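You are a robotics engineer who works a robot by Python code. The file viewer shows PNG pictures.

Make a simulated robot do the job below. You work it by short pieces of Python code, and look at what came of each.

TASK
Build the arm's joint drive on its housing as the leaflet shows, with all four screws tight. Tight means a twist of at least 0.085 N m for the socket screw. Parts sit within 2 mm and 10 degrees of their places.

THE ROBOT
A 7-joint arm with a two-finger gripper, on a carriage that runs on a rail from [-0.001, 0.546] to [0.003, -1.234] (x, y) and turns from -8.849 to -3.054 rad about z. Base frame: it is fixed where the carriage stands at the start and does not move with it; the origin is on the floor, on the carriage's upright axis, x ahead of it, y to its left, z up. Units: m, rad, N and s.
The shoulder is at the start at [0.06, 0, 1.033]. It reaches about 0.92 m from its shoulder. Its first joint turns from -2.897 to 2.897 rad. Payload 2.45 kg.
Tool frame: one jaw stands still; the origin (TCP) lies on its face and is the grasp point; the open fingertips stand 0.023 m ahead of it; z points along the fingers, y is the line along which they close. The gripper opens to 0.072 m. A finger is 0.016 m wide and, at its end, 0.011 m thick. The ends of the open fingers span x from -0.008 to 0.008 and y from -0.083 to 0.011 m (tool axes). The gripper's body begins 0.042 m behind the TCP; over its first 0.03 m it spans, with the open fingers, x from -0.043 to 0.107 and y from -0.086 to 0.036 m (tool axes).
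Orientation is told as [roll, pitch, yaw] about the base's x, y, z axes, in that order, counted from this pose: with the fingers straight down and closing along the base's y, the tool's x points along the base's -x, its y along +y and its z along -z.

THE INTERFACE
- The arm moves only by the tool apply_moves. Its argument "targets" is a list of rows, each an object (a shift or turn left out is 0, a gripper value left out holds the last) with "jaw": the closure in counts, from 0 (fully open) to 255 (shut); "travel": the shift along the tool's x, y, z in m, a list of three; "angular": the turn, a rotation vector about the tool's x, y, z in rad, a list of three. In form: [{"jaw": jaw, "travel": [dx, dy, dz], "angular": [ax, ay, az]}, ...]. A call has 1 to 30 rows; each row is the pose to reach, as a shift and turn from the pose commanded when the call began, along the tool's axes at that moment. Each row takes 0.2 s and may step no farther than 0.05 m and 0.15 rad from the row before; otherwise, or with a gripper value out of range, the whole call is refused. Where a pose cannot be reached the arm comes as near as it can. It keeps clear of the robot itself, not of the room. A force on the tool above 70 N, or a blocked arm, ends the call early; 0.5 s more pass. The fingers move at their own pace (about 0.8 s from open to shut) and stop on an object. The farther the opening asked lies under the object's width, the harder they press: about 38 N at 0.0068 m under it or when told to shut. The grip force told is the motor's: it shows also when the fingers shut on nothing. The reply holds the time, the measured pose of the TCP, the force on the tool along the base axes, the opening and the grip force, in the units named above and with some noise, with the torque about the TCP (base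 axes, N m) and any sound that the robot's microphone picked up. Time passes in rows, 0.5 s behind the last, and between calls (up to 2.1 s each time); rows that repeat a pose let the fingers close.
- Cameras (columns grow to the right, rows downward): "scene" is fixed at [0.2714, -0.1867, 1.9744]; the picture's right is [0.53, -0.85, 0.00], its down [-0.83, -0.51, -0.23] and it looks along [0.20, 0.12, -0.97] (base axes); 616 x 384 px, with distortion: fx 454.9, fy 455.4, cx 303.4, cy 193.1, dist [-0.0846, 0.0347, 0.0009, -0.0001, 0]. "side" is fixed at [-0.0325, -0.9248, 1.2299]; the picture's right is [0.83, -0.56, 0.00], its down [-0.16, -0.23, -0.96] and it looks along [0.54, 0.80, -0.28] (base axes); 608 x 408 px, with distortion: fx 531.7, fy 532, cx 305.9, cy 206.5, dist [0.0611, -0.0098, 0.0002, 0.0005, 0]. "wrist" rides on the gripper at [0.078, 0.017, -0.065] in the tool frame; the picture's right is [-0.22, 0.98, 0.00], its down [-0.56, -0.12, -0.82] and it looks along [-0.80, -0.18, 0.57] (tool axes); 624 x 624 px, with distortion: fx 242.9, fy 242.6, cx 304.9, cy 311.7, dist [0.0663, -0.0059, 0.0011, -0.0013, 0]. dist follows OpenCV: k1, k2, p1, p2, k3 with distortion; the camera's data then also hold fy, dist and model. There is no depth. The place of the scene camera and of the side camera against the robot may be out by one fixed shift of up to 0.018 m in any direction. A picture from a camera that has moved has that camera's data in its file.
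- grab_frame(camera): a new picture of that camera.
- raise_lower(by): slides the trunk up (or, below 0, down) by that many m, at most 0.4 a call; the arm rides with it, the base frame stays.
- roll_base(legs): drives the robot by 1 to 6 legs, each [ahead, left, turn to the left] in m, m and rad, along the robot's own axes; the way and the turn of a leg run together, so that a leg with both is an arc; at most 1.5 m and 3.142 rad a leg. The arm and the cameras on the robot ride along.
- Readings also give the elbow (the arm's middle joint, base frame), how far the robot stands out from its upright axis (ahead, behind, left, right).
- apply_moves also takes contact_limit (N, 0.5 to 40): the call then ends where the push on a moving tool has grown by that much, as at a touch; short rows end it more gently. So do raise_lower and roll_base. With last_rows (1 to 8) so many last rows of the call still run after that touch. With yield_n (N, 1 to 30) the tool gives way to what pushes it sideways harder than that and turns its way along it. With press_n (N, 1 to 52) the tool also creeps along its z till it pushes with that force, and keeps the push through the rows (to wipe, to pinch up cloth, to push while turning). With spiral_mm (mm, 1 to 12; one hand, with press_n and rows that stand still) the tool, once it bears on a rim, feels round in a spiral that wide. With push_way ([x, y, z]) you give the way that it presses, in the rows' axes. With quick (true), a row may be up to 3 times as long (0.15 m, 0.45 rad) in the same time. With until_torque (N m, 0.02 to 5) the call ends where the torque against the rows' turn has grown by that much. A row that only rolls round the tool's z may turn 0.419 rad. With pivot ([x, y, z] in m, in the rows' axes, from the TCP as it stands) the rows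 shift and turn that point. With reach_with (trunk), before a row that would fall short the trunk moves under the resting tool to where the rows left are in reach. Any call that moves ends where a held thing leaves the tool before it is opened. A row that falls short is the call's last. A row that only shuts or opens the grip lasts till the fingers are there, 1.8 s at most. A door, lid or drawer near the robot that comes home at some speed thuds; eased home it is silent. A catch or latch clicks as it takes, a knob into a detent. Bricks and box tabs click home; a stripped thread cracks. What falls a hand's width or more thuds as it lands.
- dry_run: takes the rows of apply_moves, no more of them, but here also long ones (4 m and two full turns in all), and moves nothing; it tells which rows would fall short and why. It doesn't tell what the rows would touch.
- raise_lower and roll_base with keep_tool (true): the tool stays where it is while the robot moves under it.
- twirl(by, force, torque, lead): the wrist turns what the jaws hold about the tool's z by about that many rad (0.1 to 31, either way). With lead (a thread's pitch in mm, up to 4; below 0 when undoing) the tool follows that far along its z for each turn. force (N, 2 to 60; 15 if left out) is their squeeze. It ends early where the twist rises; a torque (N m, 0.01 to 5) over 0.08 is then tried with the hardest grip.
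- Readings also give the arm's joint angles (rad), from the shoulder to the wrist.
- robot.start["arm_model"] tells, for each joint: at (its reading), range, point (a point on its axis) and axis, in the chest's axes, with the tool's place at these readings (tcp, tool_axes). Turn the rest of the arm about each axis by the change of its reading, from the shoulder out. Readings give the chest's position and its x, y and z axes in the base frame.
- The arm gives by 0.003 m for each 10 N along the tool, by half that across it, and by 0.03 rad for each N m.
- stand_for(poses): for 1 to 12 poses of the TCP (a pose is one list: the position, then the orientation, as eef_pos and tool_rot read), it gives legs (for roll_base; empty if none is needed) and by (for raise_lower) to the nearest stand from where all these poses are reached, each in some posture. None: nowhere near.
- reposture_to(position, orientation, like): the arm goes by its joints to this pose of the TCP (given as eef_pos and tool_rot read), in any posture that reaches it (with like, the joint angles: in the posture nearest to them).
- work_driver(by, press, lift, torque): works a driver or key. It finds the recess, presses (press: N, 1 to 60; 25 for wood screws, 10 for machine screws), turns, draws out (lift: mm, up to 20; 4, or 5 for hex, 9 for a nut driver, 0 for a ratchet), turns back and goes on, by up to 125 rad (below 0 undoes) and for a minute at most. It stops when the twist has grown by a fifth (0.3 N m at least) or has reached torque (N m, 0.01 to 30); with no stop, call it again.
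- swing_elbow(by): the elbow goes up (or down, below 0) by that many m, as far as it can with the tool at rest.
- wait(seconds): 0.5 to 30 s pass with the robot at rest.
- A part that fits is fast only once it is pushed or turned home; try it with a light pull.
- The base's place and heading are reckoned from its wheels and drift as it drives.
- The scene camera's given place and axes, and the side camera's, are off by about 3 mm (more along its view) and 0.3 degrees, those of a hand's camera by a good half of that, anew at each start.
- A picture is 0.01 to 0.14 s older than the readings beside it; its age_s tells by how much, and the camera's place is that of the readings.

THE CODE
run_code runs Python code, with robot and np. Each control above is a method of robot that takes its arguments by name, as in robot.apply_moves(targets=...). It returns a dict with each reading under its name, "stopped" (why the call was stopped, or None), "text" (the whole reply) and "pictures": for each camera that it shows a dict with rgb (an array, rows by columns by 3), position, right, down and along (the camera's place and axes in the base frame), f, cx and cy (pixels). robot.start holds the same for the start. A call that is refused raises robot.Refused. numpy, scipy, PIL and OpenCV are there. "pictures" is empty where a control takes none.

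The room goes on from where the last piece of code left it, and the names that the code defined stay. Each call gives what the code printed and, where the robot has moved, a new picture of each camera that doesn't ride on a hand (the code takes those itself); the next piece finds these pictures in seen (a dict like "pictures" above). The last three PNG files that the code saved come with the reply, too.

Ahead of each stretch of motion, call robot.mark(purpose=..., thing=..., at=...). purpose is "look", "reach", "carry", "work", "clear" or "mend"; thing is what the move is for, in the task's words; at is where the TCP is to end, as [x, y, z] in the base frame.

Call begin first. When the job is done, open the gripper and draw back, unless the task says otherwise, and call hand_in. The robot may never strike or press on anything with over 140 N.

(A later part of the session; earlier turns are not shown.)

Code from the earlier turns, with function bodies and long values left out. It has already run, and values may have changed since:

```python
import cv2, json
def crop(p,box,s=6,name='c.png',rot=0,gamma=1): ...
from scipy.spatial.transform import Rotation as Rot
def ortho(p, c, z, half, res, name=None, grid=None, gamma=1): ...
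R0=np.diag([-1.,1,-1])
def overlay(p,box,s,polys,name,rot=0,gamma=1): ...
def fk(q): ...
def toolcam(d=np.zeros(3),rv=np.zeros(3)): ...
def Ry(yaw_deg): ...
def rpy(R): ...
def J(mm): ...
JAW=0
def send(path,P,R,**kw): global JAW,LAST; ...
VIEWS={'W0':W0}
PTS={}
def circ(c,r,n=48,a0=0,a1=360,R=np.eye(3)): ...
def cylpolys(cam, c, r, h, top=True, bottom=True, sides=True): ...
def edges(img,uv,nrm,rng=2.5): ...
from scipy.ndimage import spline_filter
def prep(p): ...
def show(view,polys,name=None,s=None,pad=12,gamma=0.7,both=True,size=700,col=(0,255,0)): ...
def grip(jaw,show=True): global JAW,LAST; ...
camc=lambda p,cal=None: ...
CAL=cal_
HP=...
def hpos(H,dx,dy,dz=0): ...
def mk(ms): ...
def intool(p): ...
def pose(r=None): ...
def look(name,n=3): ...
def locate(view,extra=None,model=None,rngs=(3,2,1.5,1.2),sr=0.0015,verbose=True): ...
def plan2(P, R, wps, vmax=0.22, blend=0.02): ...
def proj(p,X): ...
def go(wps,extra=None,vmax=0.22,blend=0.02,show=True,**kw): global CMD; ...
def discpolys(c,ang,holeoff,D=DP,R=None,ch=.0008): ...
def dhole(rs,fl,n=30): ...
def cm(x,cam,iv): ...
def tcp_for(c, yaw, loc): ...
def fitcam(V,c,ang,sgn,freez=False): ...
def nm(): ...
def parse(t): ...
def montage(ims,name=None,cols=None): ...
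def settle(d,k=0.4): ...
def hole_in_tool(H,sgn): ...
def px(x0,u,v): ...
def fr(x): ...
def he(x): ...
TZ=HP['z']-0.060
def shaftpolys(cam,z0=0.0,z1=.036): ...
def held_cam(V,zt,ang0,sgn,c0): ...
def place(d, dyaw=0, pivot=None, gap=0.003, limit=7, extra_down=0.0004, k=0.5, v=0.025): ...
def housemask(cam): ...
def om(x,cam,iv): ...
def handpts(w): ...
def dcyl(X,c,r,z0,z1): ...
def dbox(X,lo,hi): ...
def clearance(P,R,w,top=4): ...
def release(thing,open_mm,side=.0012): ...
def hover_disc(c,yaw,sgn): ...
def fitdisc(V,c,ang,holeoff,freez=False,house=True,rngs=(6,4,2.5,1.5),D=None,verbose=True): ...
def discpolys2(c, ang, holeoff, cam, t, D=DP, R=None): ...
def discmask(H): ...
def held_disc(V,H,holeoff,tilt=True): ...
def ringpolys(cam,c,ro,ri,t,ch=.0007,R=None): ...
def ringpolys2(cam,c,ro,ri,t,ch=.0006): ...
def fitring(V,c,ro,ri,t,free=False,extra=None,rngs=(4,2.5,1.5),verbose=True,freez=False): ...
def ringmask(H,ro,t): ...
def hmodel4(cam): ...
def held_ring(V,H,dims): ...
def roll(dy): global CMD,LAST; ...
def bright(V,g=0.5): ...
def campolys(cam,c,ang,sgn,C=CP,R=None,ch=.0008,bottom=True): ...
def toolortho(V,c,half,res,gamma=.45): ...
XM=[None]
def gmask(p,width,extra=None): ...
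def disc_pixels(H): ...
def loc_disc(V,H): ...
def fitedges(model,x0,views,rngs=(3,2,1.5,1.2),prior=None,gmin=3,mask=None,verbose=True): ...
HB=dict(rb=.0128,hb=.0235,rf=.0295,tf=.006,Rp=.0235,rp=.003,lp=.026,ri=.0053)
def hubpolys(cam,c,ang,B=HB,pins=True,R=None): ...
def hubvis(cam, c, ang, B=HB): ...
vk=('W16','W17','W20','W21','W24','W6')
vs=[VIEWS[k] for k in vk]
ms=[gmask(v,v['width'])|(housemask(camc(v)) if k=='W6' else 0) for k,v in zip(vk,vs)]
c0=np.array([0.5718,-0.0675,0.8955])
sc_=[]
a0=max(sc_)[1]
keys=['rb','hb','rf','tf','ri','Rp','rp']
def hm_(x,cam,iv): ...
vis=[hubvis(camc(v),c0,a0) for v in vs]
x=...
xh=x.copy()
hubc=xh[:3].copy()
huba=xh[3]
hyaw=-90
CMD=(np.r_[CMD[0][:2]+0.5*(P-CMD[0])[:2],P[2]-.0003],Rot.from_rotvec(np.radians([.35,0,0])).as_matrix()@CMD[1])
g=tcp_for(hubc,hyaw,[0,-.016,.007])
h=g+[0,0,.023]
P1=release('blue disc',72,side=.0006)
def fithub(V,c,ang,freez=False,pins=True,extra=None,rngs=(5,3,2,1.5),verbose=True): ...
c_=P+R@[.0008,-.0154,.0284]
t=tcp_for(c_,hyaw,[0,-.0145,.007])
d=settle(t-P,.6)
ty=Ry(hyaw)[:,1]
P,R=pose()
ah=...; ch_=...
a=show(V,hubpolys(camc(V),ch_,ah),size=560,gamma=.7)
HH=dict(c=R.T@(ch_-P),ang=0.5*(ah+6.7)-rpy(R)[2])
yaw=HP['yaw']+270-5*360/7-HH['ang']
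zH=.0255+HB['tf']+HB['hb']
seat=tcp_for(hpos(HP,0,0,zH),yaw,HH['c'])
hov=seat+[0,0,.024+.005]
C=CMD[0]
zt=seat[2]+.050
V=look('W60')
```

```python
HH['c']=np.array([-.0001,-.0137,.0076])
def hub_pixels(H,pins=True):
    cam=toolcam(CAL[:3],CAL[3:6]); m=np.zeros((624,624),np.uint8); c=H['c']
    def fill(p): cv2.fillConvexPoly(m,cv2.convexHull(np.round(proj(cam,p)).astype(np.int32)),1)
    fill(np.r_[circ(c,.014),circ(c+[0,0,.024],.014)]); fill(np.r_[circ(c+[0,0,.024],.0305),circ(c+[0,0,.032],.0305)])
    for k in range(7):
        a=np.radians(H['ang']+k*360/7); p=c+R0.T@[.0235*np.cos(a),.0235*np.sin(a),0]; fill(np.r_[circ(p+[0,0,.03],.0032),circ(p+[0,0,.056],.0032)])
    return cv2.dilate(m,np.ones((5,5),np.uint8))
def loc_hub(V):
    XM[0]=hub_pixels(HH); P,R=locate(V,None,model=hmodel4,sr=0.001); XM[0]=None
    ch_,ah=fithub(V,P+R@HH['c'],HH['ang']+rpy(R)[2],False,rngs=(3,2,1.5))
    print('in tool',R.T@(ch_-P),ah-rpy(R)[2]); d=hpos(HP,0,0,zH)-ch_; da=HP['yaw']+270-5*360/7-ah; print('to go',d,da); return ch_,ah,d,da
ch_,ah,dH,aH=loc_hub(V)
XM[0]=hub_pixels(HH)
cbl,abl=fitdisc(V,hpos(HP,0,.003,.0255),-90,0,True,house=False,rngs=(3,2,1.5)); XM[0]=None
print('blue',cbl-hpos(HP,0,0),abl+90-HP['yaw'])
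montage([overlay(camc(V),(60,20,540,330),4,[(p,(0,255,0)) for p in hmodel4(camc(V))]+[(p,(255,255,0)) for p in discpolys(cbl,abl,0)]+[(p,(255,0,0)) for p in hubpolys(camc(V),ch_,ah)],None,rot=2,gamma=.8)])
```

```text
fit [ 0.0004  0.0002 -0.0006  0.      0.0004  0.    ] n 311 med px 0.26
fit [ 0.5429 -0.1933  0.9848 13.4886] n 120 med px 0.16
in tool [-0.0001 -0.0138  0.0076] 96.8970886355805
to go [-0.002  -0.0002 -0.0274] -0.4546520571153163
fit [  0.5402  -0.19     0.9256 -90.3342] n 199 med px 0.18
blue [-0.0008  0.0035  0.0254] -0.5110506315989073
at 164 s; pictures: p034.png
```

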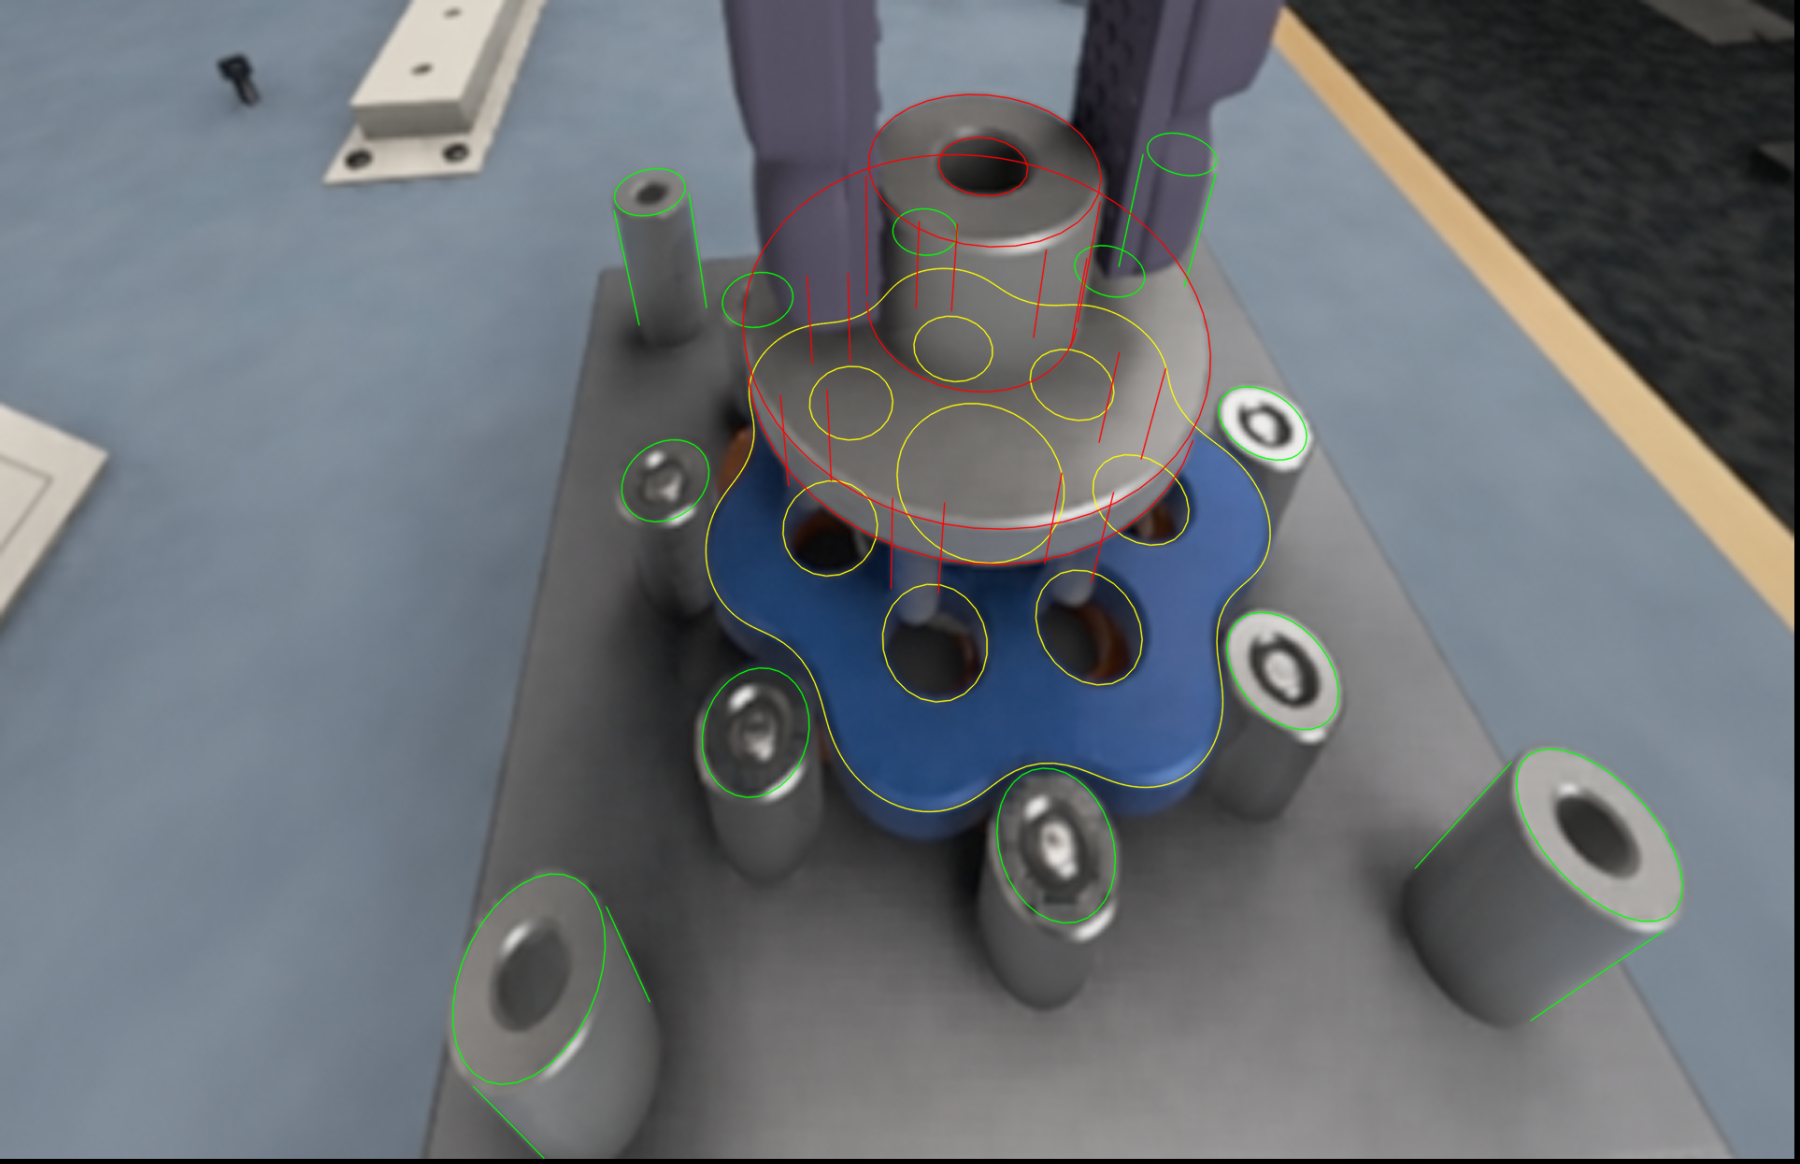

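```python
r=place(dH,aH,ch_,gap=.012,limit=7,extra_down=0.001,k=.4,v=.02)
V=look('W61'); ch_,ah,dH,aH=loc_hub(V)
montage([crop(V,(60,20,540,380),3,None,rot=2,gamma=.8)])
```

```text
11 rows t=166.8 F=[2.2, -1.6, 0.3] T=[-0.03, -0.04, 0.07] w=0.0271 gf=37.1 stop=None | at [ 0.5541 -0.1915  0.9665] [ -0.18  -0.2  -83.94] err mm [0.41 0.57 0.54]
went down mm 26.4 of 27.4
fit [ 0.0004  0.0002 -0.0009  0.0012  0.0008  0.0014] n 312 med px 0.28
fit [ 0.5407 -0.1929  0.958  12.962 ] n 115 med px 0.22
in tool [-0.0001 -0.0138  0.0076] 96.82387553618787
to go [ 0.0002 -0.0006 -0.0006] 0.07192386174507348
at 167 s; pictures: scene, side, p035.png
```

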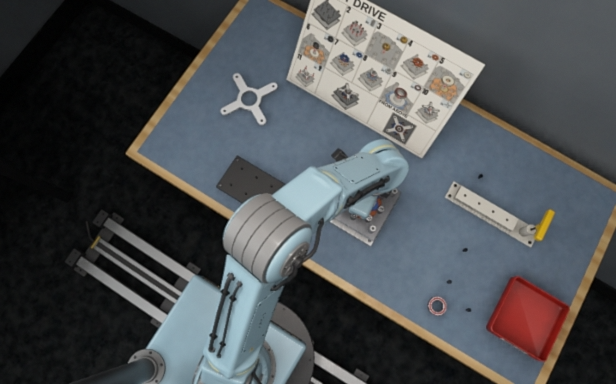

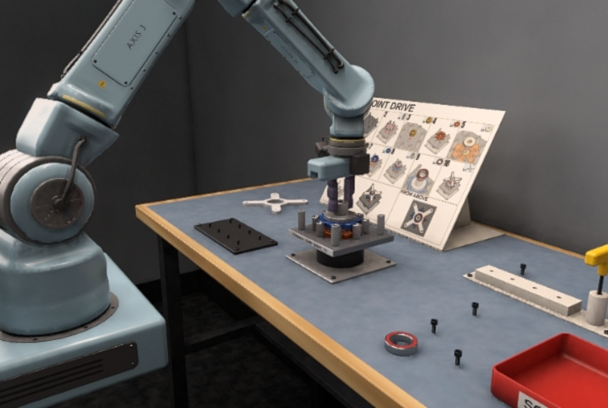

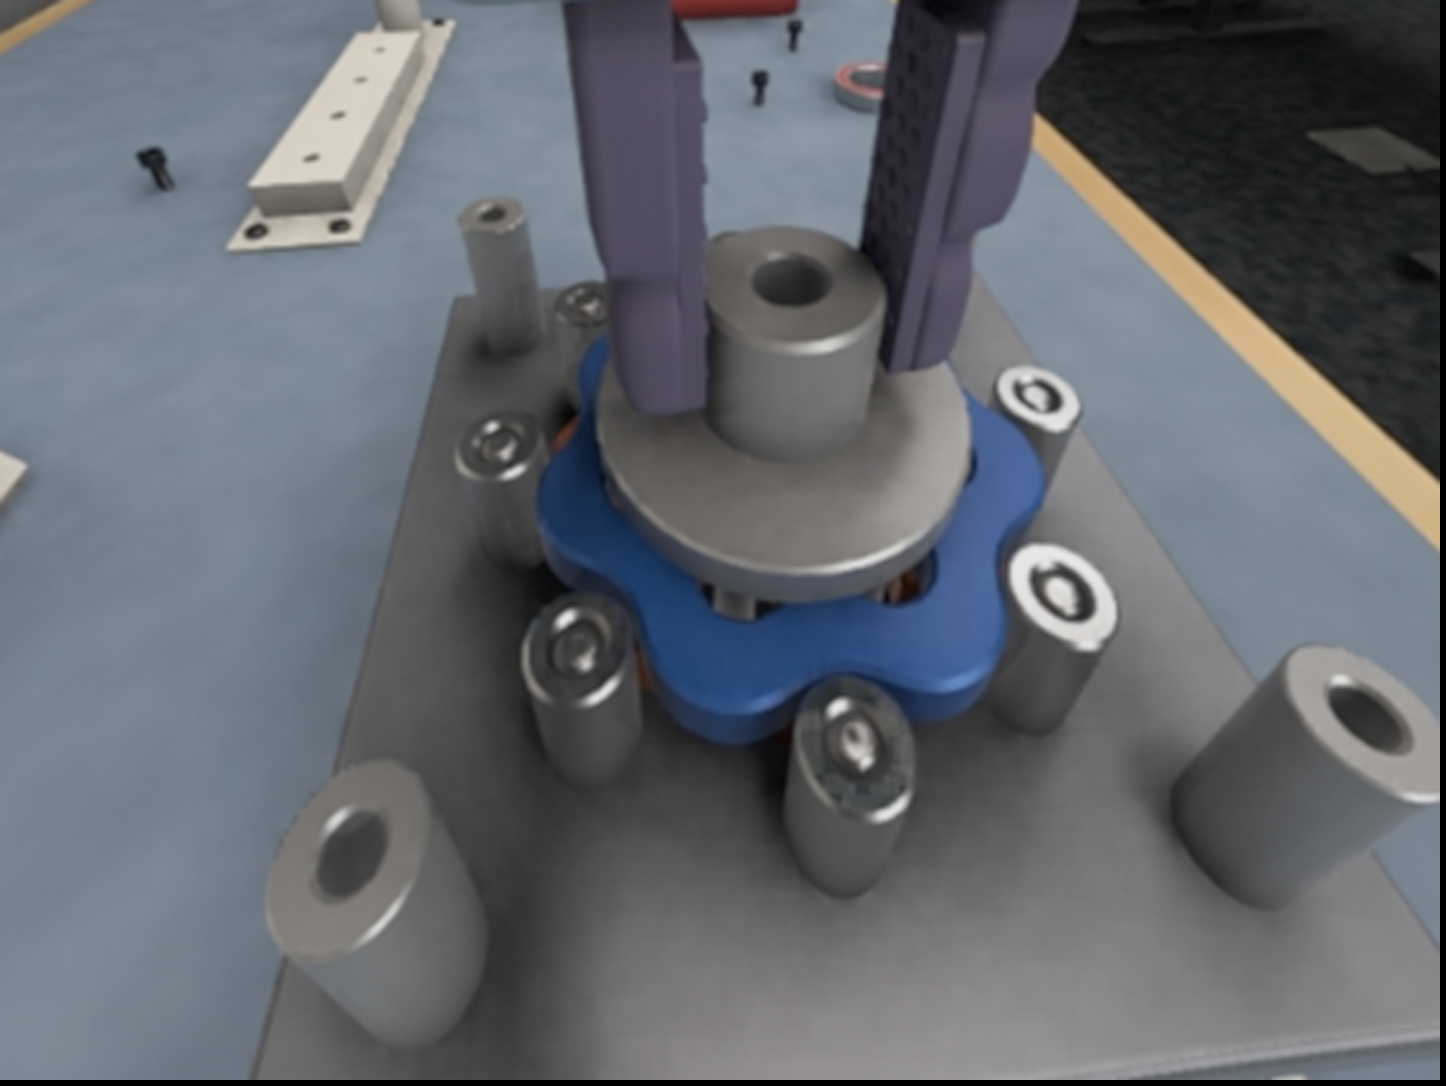

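```python
r=go({'p':CMD[0]+[0.0002,-0.0003,-.0022],'v':.008},contact_limit=5)
V=look('W62'); ch_,ah,dH,aH=loc_hub(V); print('hub top above plate',ch_[2]-HP['z'])
assert dH[2]>-0.0008
bear=np.r_[PTS['bear'][:2],TZ+.011]; print(PTS['bear']); ryaw=-84
g=tcp_for(bear,ryaw,[0,-.0245,.0135]); h=g+[0,0,.018]
P1=release('hub',36,side=.001)
robot.mark(purpose='reach',thing='bearing',at=g.round(4).tolist())
r=go([{'p':P1+[0,0,.002],'v':.03,'b':.0005},{'p':[P1[0],P1[1],.998],'b':.008},{'p':[P1[0]-.02,P1[1]-.06,.998],'R':Ry(ryaw),'b':.02},{'p':[h[0],h[1],.96],'b':.04,'jaw':J(54)},{'p':h+[0,0,.02],'b':.003},{'p':h,'v':.06}],extra=[J(54)])
V=look('W63')
montage([ortho(camc(V),bear[:2],bear[2],0.03,0.00008,grid=.005,gamma=.7),crop(V,(0,0,624,400),1,None,rot=2,gamma=.8)])
```

```text
2 rows t=167.9 F=[0.4, -0.5, 0.6] T=[-0.05, -0.04, 0.0] w=0.0271 gf=37.3 stop=stopped in row 2: the force on the tool changed by as much as was asked; the commanded pose now lies on the row's line, as far along as the tool got | at [ 0.5536 -0.1912  0.9658] [ -0.27  -0.01 -83.98] err mm [-0.24  1.23  2.06]
fit [ 0.0009 -0.0002 -0.0009  0.0001  0.0005  0.0015] n 315 med px 0.3
fit [ 0.5408 -0.1929  0.9574 12.939 ] n 111 med px 0.21
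in tool [-0.0001 -0.0138  0.0076] 96.83179234048127
to go [ 0.0001 -0.0006 -0.    ] 0.09496203229177524
hub top above plate 0.0571526757706845
[ 0.4244 -0.4773  0.8536]
15 rows t=171.7 F=[0.2, -0.6, 0.0] T=[-0.03, 0.02, 0.01] w=0.0538 gf=0.2 stop=None | at [ 0.4481 -0.4751  0.8837] [ -0.25  -0.13 -83.89] err mm [-0.63 -0.36  0.92]
at 172 s; pictures: scene, side, p036.png
```

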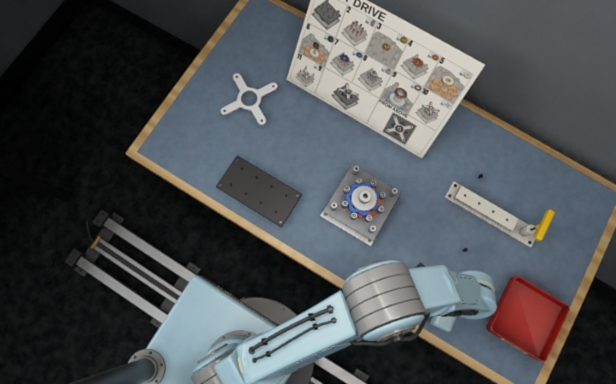

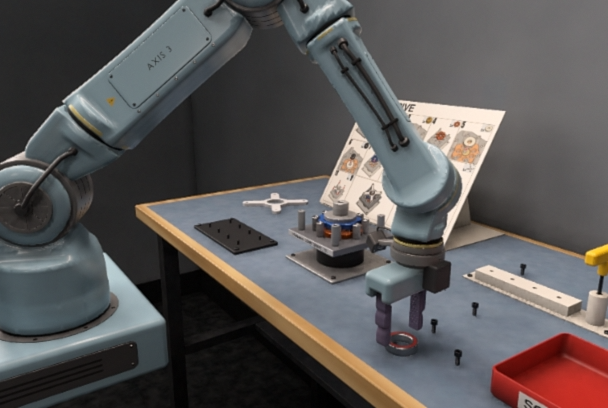

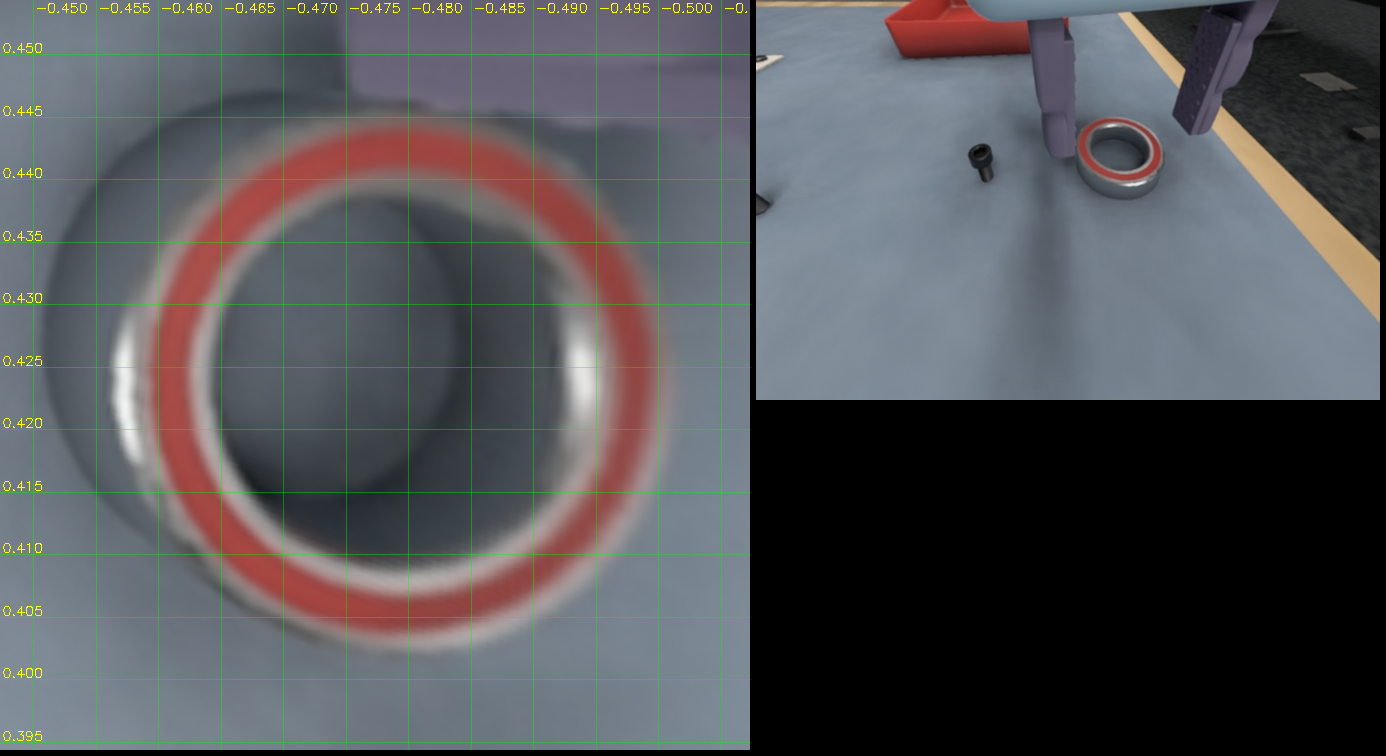

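```python
import inspect
print(pose(), JAW, TZ)
```

```text
(array([ 0.4481, -0.4751,  0.8837]), array([[-0.1064,  0.9943, -0.0041],
       [ 0.9943,  0.1064, -0.0027],
       [-0.0023, -0.0044, -1.    ]])) 64 0.8402485372241515
at 172 s; pictures: none, as the robot has not moved
```

```python
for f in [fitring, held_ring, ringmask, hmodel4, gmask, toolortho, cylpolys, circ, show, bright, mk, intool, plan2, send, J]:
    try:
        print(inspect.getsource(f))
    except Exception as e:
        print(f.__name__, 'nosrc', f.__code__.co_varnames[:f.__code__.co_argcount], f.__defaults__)
V=VIEWS['W63']
montage([V['rgb'], ortho(camc(V),[0.4242,-0.4795],TZ+0.011,0.035,0.0001,grid=0.01)])
```

```text
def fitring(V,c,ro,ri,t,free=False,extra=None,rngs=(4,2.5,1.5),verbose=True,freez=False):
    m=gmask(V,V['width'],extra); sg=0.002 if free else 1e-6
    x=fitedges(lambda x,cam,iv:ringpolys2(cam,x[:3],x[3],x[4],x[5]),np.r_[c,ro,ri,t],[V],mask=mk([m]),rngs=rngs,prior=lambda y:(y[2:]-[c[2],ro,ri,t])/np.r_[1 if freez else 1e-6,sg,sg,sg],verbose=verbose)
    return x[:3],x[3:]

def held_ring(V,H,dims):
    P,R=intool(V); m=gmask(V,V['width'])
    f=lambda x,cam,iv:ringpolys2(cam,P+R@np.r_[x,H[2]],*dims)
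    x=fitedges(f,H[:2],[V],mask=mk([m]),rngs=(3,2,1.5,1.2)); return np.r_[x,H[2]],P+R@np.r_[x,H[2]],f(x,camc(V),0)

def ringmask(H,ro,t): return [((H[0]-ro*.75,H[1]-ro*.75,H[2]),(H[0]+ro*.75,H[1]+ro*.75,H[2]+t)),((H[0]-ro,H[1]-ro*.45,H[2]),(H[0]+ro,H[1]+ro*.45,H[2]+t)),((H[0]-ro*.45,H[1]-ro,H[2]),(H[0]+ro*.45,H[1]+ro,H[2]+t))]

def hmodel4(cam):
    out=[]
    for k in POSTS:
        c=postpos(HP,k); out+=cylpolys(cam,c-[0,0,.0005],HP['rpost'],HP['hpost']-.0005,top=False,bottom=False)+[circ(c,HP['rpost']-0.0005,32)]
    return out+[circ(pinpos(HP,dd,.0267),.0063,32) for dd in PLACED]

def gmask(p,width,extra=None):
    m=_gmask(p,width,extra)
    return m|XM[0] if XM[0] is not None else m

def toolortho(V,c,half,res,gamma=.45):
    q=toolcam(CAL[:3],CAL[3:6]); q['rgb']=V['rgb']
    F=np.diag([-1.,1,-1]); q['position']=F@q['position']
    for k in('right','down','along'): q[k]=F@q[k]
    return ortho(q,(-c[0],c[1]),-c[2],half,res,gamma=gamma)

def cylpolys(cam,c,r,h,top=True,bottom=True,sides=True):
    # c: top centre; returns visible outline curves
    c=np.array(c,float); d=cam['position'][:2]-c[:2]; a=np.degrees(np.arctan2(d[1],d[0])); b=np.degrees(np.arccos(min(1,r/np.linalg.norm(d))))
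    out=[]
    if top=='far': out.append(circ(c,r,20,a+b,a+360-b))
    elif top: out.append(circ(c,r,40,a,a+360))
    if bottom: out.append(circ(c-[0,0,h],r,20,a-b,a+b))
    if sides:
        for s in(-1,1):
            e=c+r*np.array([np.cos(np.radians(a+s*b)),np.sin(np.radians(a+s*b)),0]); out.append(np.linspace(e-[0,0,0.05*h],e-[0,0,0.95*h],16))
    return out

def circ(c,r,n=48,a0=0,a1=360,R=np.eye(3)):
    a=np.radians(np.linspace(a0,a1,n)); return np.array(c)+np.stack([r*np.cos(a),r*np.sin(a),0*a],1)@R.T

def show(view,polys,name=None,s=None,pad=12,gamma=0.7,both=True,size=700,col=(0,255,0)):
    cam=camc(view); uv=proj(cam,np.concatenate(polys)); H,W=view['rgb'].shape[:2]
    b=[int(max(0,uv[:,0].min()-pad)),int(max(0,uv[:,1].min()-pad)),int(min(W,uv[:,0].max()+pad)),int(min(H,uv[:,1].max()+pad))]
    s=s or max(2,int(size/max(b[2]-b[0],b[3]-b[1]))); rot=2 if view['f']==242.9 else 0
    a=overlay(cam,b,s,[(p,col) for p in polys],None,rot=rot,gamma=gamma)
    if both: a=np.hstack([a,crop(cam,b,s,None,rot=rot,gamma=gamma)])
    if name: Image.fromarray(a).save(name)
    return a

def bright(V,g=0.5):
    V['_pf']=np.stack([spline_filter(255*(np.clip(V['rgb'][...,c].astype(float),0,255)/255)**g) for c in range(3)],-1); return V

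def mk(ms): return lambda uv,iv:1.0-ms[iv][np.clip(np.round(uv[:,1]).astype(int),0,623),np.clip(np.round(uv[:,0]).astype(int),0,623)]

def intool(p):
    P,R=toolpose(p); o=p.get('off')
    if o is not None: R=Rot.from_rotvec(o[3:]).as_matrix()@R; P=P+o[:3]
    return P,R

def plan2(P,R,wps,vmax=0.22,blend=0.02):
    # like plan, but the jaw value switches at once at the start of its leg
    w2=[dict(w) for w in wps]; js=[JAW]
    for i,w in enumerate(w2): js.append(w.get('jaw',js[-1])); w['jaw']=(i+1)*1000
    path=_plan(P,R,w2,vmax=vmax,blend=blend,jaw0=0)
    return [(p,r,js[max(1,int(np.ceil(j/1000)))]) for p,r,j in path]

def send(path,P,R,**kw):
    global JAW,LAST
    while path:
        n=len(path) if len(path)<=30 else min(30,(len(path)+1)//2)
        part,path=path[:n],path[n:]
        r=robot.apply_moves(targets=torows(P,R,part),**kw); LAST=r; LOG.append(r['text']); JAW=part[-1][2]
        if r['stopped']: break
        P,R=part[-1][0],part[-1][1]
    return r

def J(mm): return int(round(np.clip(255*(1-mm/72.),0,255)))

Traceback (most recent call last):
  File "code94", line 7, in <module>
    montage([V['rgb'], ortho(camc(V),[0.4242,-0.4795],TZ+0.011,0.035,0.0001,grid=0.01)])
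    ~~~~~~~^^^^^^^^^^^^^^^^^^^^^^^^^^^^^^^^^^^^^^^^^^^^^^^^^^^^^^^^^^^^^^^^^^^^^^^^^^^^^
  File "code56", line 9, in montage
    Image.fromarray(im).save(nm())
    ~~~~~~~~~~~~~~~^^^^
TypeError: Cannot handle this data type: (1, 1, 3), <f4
at 172 s; pictures: none, as the robot has not moved
```

```python
V=VIEWS['W63']
for t in (0.007,0.011,0.013):
    c,d=fitring(V,[0.4242,-0.4795,TZ+t],0.022,0.0144,t,free=True)
    print(t,c,d)
c,d=fitring(V,[0.4242,-0.4795,TZ+.011],0.022,0.0144,.011,free=True)
montage([crop(V,(0,0,624,624),1,None,rot=2), show(V,ringpolys2(camc(V),c,*d),size=560)])
```

```text
fit [ 0.4238 -0.4801  0.8472  0.0215  0.0144  0.0106] n 66 med px 0.53
0.007 [ 0.4238 -0.4801  0.8472] [0.0215 0.0144 0.0106]
fit [ 0.424  -0.4788  0.8512  0.0213  0.0146  0.0131] n 79 med px 0.34
0.011 [ 0.424  -0.4788  0.8512] [0.0213 0.0146 0.0131]
fit [ 0.4246 -0.4771  0.8532  0.0209  0.0143  0.013 ] n 81 med px 0.33
0.013 [ 0.4246 -0.4771  0.8532] [0.0208 0.0143 0.013 ]
fit [ 0.424  -0.4788  0.8512  0.0213  0.0146  0.0131] n 79 med px 0.34
at 172 s; pictures: p037.png
```

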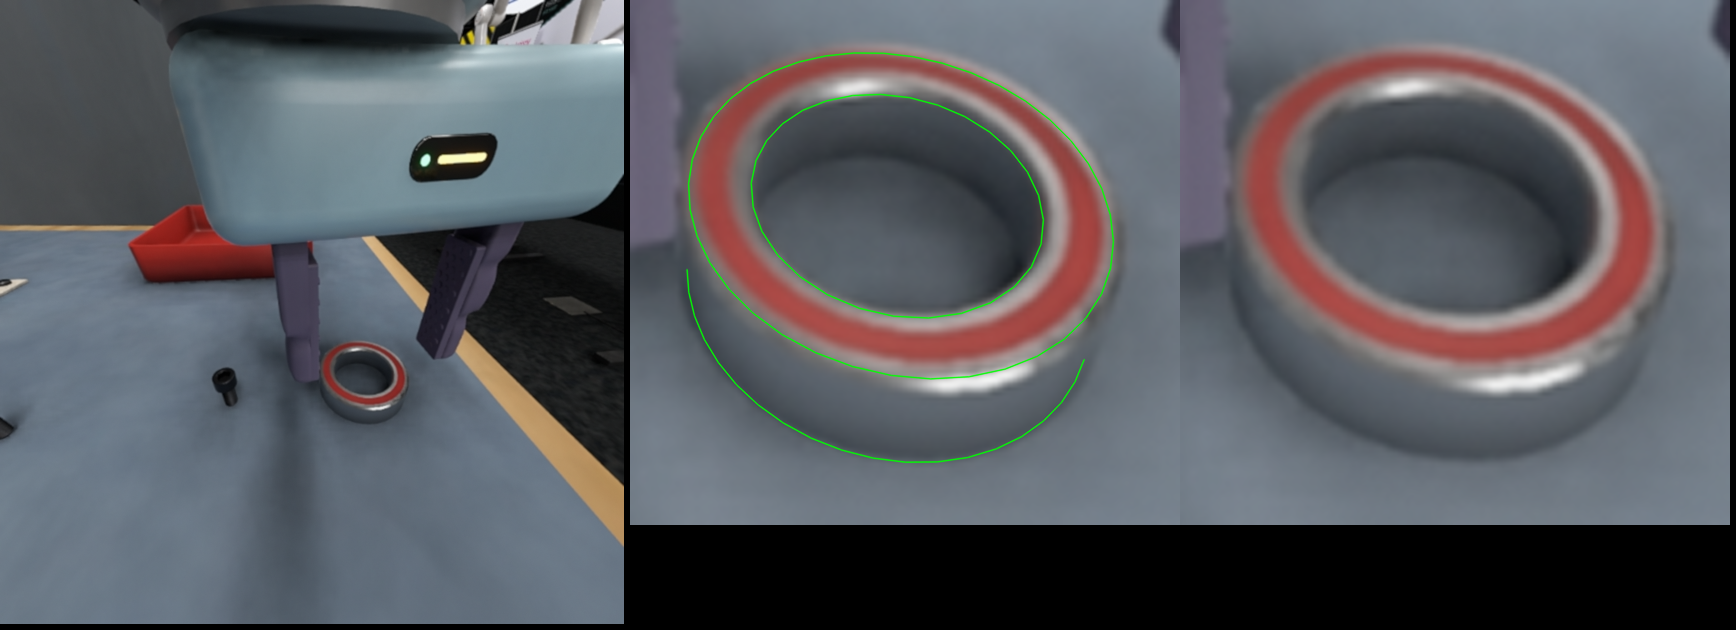

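```python
def bearpolys(cam,c,t,rro,rri,ro,ri,bottom=True):
    c=np.array(c,float); d=cam['position'][:2]-c[:2]; a=np.degrees(np.arctan2(d[1],d[0]))
    o=[circ(c,rro,48),circ(c,rri,48)]
    if bottom: o+=[circ(c-[0,0,t-.0005],ro,24,a-70,a+70),circ(c-[0,0,t-.0005],ri,16,a+130,a+230)]
    return o
def redview(V):
    W=dict(V); rgb=V['rgb'].astype(float); red=np.clip(rgb[...,0]-.5*(rgb[...,1]+rgb[...,2]),0,255)
    W['_pf']=np.stack([spline_filter(red*1.5)]*3,-1); return W
Vr=redview(V); m=gmask(V,V['width'])
for t in (0.011,0.012,0.013,0.014):
    x=fitedges(lambda x,cam,iv:bearpolys(cam,[x[0],x[1],TZ+t],t,x[2],x[3],0,0,False),[0.4243,-0.478,.0200,.0168],[Vr],mask=mk([m]))
    y=fitedges(lambda y,cam,iv:bearpolys(cam,[x[0],x[1],TZ+t],t,0,0,y[0],y[1])[2:],[.022,.014],[V],mask=mk([m]),gmin=1,rngs=(4,3,2))
    if t==.013: pl=bearpolys(camc(V),[x[0],x[1],TZ+t],t,x[2],x[3],*y)
montage([show(V,pl,size=600)])
```

```text
fit [ 0.4239 -0.4795  0.0203  0.0169] n 96 med px 0.1
fit [0.0229 0.0137] n 39 med px 0.23
fit [ 0.4242 -0.4787  0.0201  0.0168] n 96 med px 0.1
fit [0.0221 0.0145] n 40 med px 0.09
fit [ 0.4245 -0.4778  0.0198  0.0166] n 96 med px 0.1
fit [0.0214 0.0153] n 40 med px 0.18
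fit [ 0.4249 -0.4769  0.0196  0.0164] n 96 med px 0.1
fit [0.0206 0.0161] n 40 med px 0.41
at 172 s; pictures: p038.png
```

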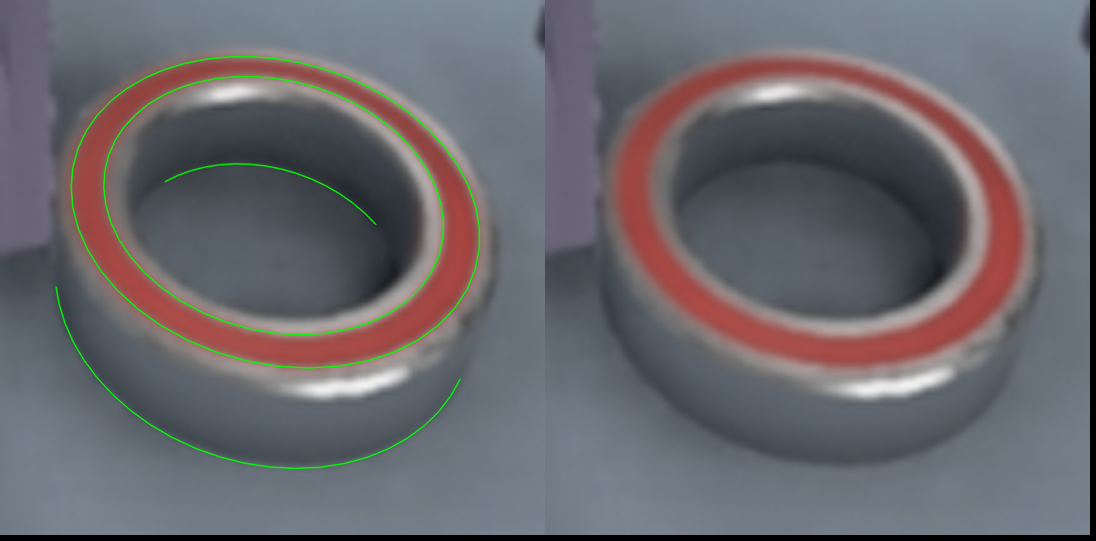

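```python
BC=np.array([0.4242,-0.4787,TZ+0.012]); BD=(0.012,0.0201,0.0168,0.022,0.0144)
zt=TZ+0.025
T=tcp_for([BC[0],BC[1],zt],ryaw,[0,-0.0228,0]); P,R=pose(); print(T,T-P,CMD[0]-P)
robot.mark(purpose='reach',thing='bearing',at=T.round(4).tolist())
d=settle(T-P,0.5); C=CMD[0]
r=go([{'p':C+[d[0],d[1],-0.005],'v':.03,'b':.002},{'p':C+d,'v':.025}],contact_limit=6)
V=look('W64')
P,R=pose(); print('bearing in tool',R.T@(BC-P))
Vr=redview(V); m=gmask(V,V['width'])
x=fitedges(lambda x,cam,iv:bearpolys(cam,[x[0],x[1],BC[2]],.012,x[2],x[3],0,0,False),[BC[0],BC[1],.0201,.0168],[Vr],mask=mk([m]))
print('seen in tool',R.T@(np.r_[x[:2],BC[2]]-P))
montage([show(V,bearpolys(camc(V),[x[0],x[1],BC[2]],*BD),size=600,pad=30)])
```

```text
[ 0.4469 -0.4763  0.8652] [-0.0012 -0.0012 -0.0184] [ 0.0006  0.0004 -0.0009]
4 rows t=172.9 F=[0.9, 0.1, -0.2] T=[0.0, 0.03, -0.02] w=0.0538 gf=0.0 stop=None | at [ 0.4475 -0.4759  0.8661] [ -0.22  -0.14 -83.94] err mm [0.32 0.21 1.74]
bearing in tool [-0.0003 -0.0234  0.0139]
fit [ 0.4242 -0.4788  0.0202  0.0168] n 96 med px 0.07
seen in tool [-0.0003 -0.0235  0.0139]
at 173 s; pictures: scene, side, p039.png
```

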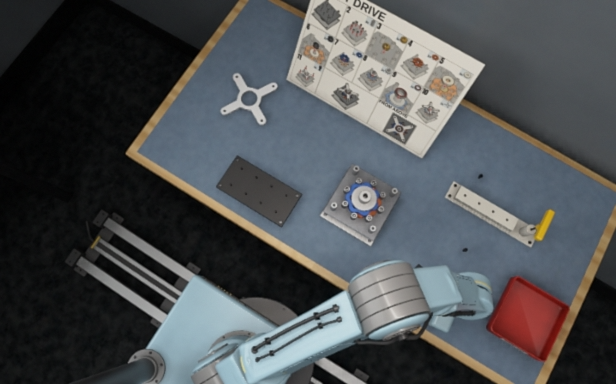

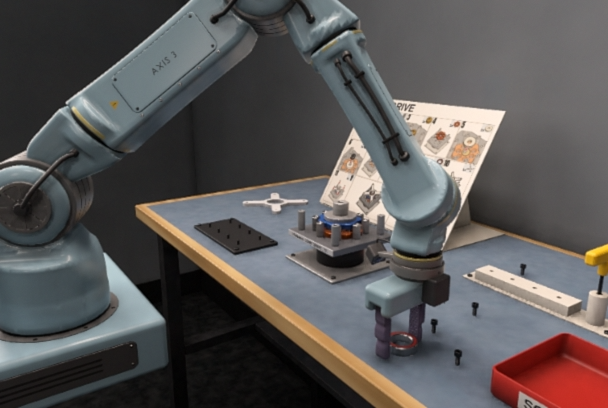

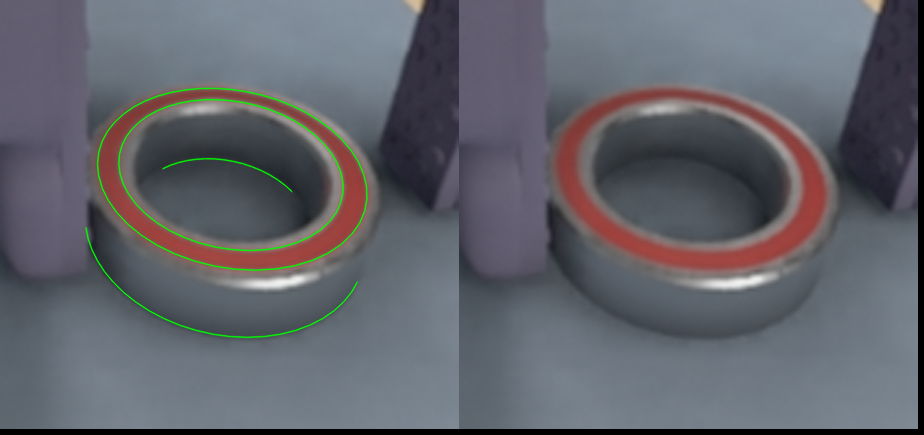

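```python
grip(J(36))
V=look('W65'); P,R=pose(); Vr=redview(V); m=gmask(V,V['width'])
def held_bear(V,H,freez=False):
    P,R=intool(V); m=gmask(V,V['width']); Vr=redview(V)
    def f(x,cam,iv):
        c=np.r_[x[:2],x[2] if freez else H[2]]
        return [P+circ(c,r_,48)@R.T for r_ in BD[1:3]]
    x=fitedges(f,np.array(H,float),[Vr],mask=mk([m]),rngs=(3,2,1.5,1.2),prior=lambda y:(y[2]-H[2])/(0.01 if freez else 1e-6))
    return x,P+R@x,f(x,camc(V),0)
H,cw,pl=held_bear(V,[-0.0003,-0.0217,0.0139]); print(H,cw); print(held_bear(V,H,True)[0])
hub=hpos(HP,0,0,0.0572)
for yw in (-84,-60,-45,-90): 
    T=tcp_for(hpos(HP,0,0,0.0328+0.012),yw,H); print(yw,T,clearance(T,Ry(yw),0.05))
```

```text
grip t=174.1 F=[0.1, -0.1, -0.2] T=[0.0, 0.05, 0.0] w=0.0423 gf=37.2 stop=None
fit [-0.0001 -0.0219  0.0139] n 74 med px 0.1
[-0.0001 -0.0218  0.0139] [ 0.4253 -0.4789  0.8524]
fit [-0.0001 -0.0218  0.0139] n 74 med px 0.1
[-0.0001 -0.0218  0.0139]
-84 [ 0.5626 -0.1911  0.9589] [('roller180', 'mov', 8.7), ('roller0', 'fix', 9.8), ('roller45', 'fix', 16.4), ('roller225', 'mov', 16.6)]
-60 [ 0.5598 -0.1825  0.9589] [('roller225', 'mov', 8.7), ('roller45', 'fix', 9.5), ('roller180', 'mov', 11.6), ('roller0', 'fix', 12.5)]
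-45 [ 0.5563 -0.1779  0.9589] [('roller225', 'mov', 8.7), ('roller45', 'fix', 9.9), ('shaft', 'fix', 16.8), ('roller180', 'mov', 19.3)]
-90 [ 0.5628 -0.1934  0.9589] [('roller180', 'mov', 8.7), ('roller0', 'fix', 9.9), ('shaft', 'fix', 16.8), ('roller135', 'mov', 19.3)]
at 174 s; pictures: scene, side
```

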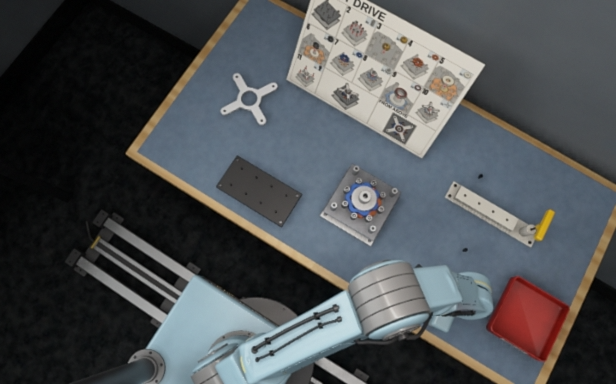

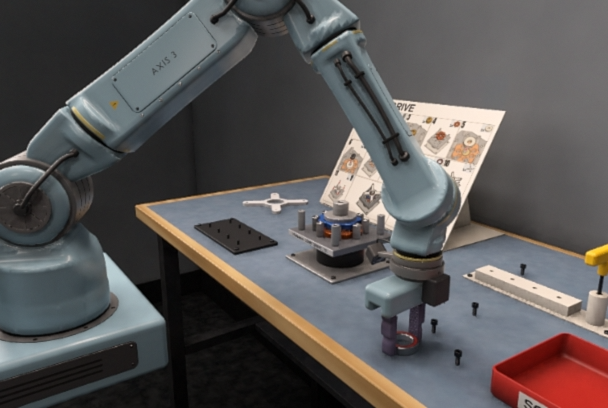

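```python
print(PTS['cover']); ims=[]
for k in VIEWS:
    v=VIEWS[k]
    if not isinstance(v,dict) or 'fk' not in v: continue
    cam=camc(v); uv=proj(cam,np.array([PTS['cover']])); dist=np.linalg.norm(cam['position']-PTS['cover']); dd=(PTS['cover']-cam['position'])@cam['along']
    if dd>0 and 0<uv[0,0]<624 and 0<uv[0,1]<624: print(k,uv.round(),round(dist,3),cam['position'].round(3))
print(list(VIEWS.keys()))
```

```text
[0.6375 0.2045 0.8523]
W20 [[458. 311.]] 0.224 [0.46  0.124 0.962]
W21 [[470. 341.]] 0.216 [0.457 0.123 0.939]
W24 [[341. 365.]] 0.289 [0.372 0.222 0.964]
W25 [[341. 386.]] 0.281 [0.371 0.223 0.94 ]
W28 [[429. 379.]] 0.372 [0.295 0.115 0.966]
W29 [[437. 403.]] 0.363 [0.296 0.115 0.936]
W32 [[432. 416.]] 0.481 [ 0.329 -0.153  0.942]
W33 [[438. 427.]] 0.476 [ 0.333 -0.154  0.927]
W49 [[465. 355.]] 0.495 [ 0.466 -0.224  1.03 ]
W50 [[474. 371.]] 0.486 [ 0.467 -0.225  1.002]
['W0', 'W1', 'S', 'D', 'W2', 'W3', 'W4', 'W4b', 'W5', 'W6', 'W7', 'W8', 'W9', 'W10', 'W11', 'W12', 'W13', 'W14', 'W14b', 'W15', 'W16', 'W17', 'W18', 'W19', 'W20', 'W21', 'W22', 'W22b', 'W23', 'W24', 'W25', 'W26', 'W27', 'W28', 'W29', 'W30', 'W31', 'W32', 'W33', 'W34', 'W35', 'W36', 'W37', 'W38', 'W39', 'W40', 'W41', 'W42', 'W43', 'W44', 'W45', 'W46', 'W47', 'W48', 'W49', 'W50', 'W51', 'W52', 'W53', 'W54', 'W55', 'W56', 'W57', 'W58', 'W59', 'W60', 'W61', 'W62', 'W63', 'W64', 'W65']
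at 174 s; pictures: none, as the robot has not moved
```

```python
cc=[0.638,0.205]
ims=[ortho(camc(VIEWS[k]),cc,0.848,0.095,0.00035,grid=0.02) for k in ('W20','W24','W16')]
ims.append(ortho(camc(VIEWS['S']),cc,0.848,0.095,0.00035,grid=0.02))
ims.append(crop(VIEWS['W20'],(400,270,530,350),4,None,rot=2))
ims.append(crop(VIEWS['W24'],(270,330,410,410),4,None,rot=2))
montage(ims,cols=3)
```

```text
at 174 s; pictures: p040.png
```

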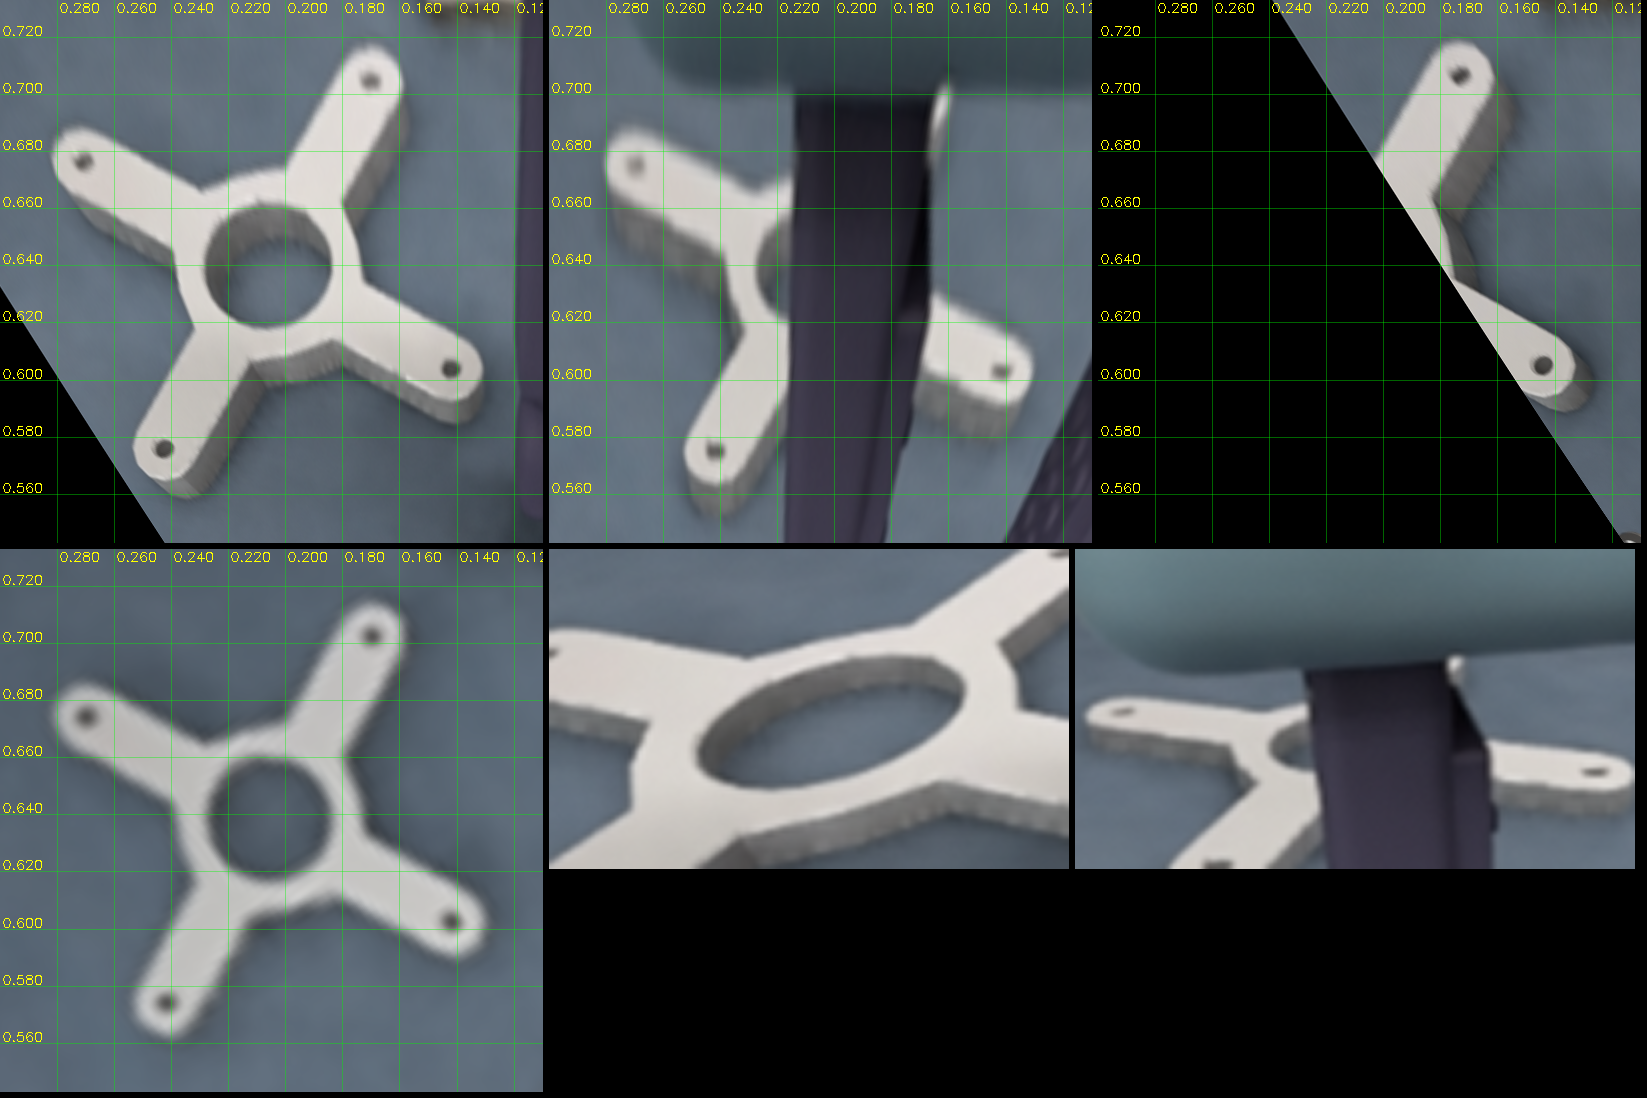

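```python
hubtop=hpos(HP,0,0,0.0572)
T=tcp_for(hubtop+[0,0,0.012+0.005],ryaw,H); print(T)
robot.mark(purpose='carry',thing='bearing',at=(T-[0,0,0.0294]).round(4).tolist())
C=CMD[0]
r=go([{'p':C+[0,0,0.05],'v':.12},{'p':np.array([C[0]+.01,C[1]+.06,T[2]+0.012]),'b':.04},{'p':T+[0,0,0.012],'b':.01},{'p':T,'v':.04}])
V=look('W66')
H,cw,pl=held_bear(V,H); print(H)
mask=ringmask(H,0.023,0.012)
P2,R2=locate(V,mask,model=hmodel4,sr=0.001); P,R=pose(); print('true-fk',(P2-P)*1000,rpy(R2),rpy(R))
cw=P2+R2@H; print('bearing - hub',(cw-hubtop)*1000)
H,cw,pl=held_bear(V,H)
montage([show(V,hmodel4(camc(V))+pl+[circ(hubtop,0.0139)],size=880)])
```

```text
[ 0.5626 -0.1911  0.9883]
15 rows t=177.5 F=[0.0, 0.7, -0.8] T=[-0.01, -0.05, -0.02] w=0.0423 gf=37.2 stop=None | at [ 0.562  -0.1909  0.9877] [ -0.3   -0.14 -83.98] err mm [-0.6   0.12 -0.61]
fit [-0.0001 -0.0219  0.0139] n 74 med px 0.13
[-0.0001 -0.0219  0.0139]
fit [ 0.0009  0.0004 -0.0002  0.0001  0.0003  0.0016] n 285 med px 0.27
true-fk [ 0.9209  0.401  -0.1583] [ -0.3177  -0.1332 -83.8879] [ -0.3     -0.1407 -83.9796]
bearing - hub [ 0.236   0.456  16.3504]
fit [-0.0001 -0.0219  0.0139] n 74 med px 0.13
at 178 s; pictures: scene, side, p041.png
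```

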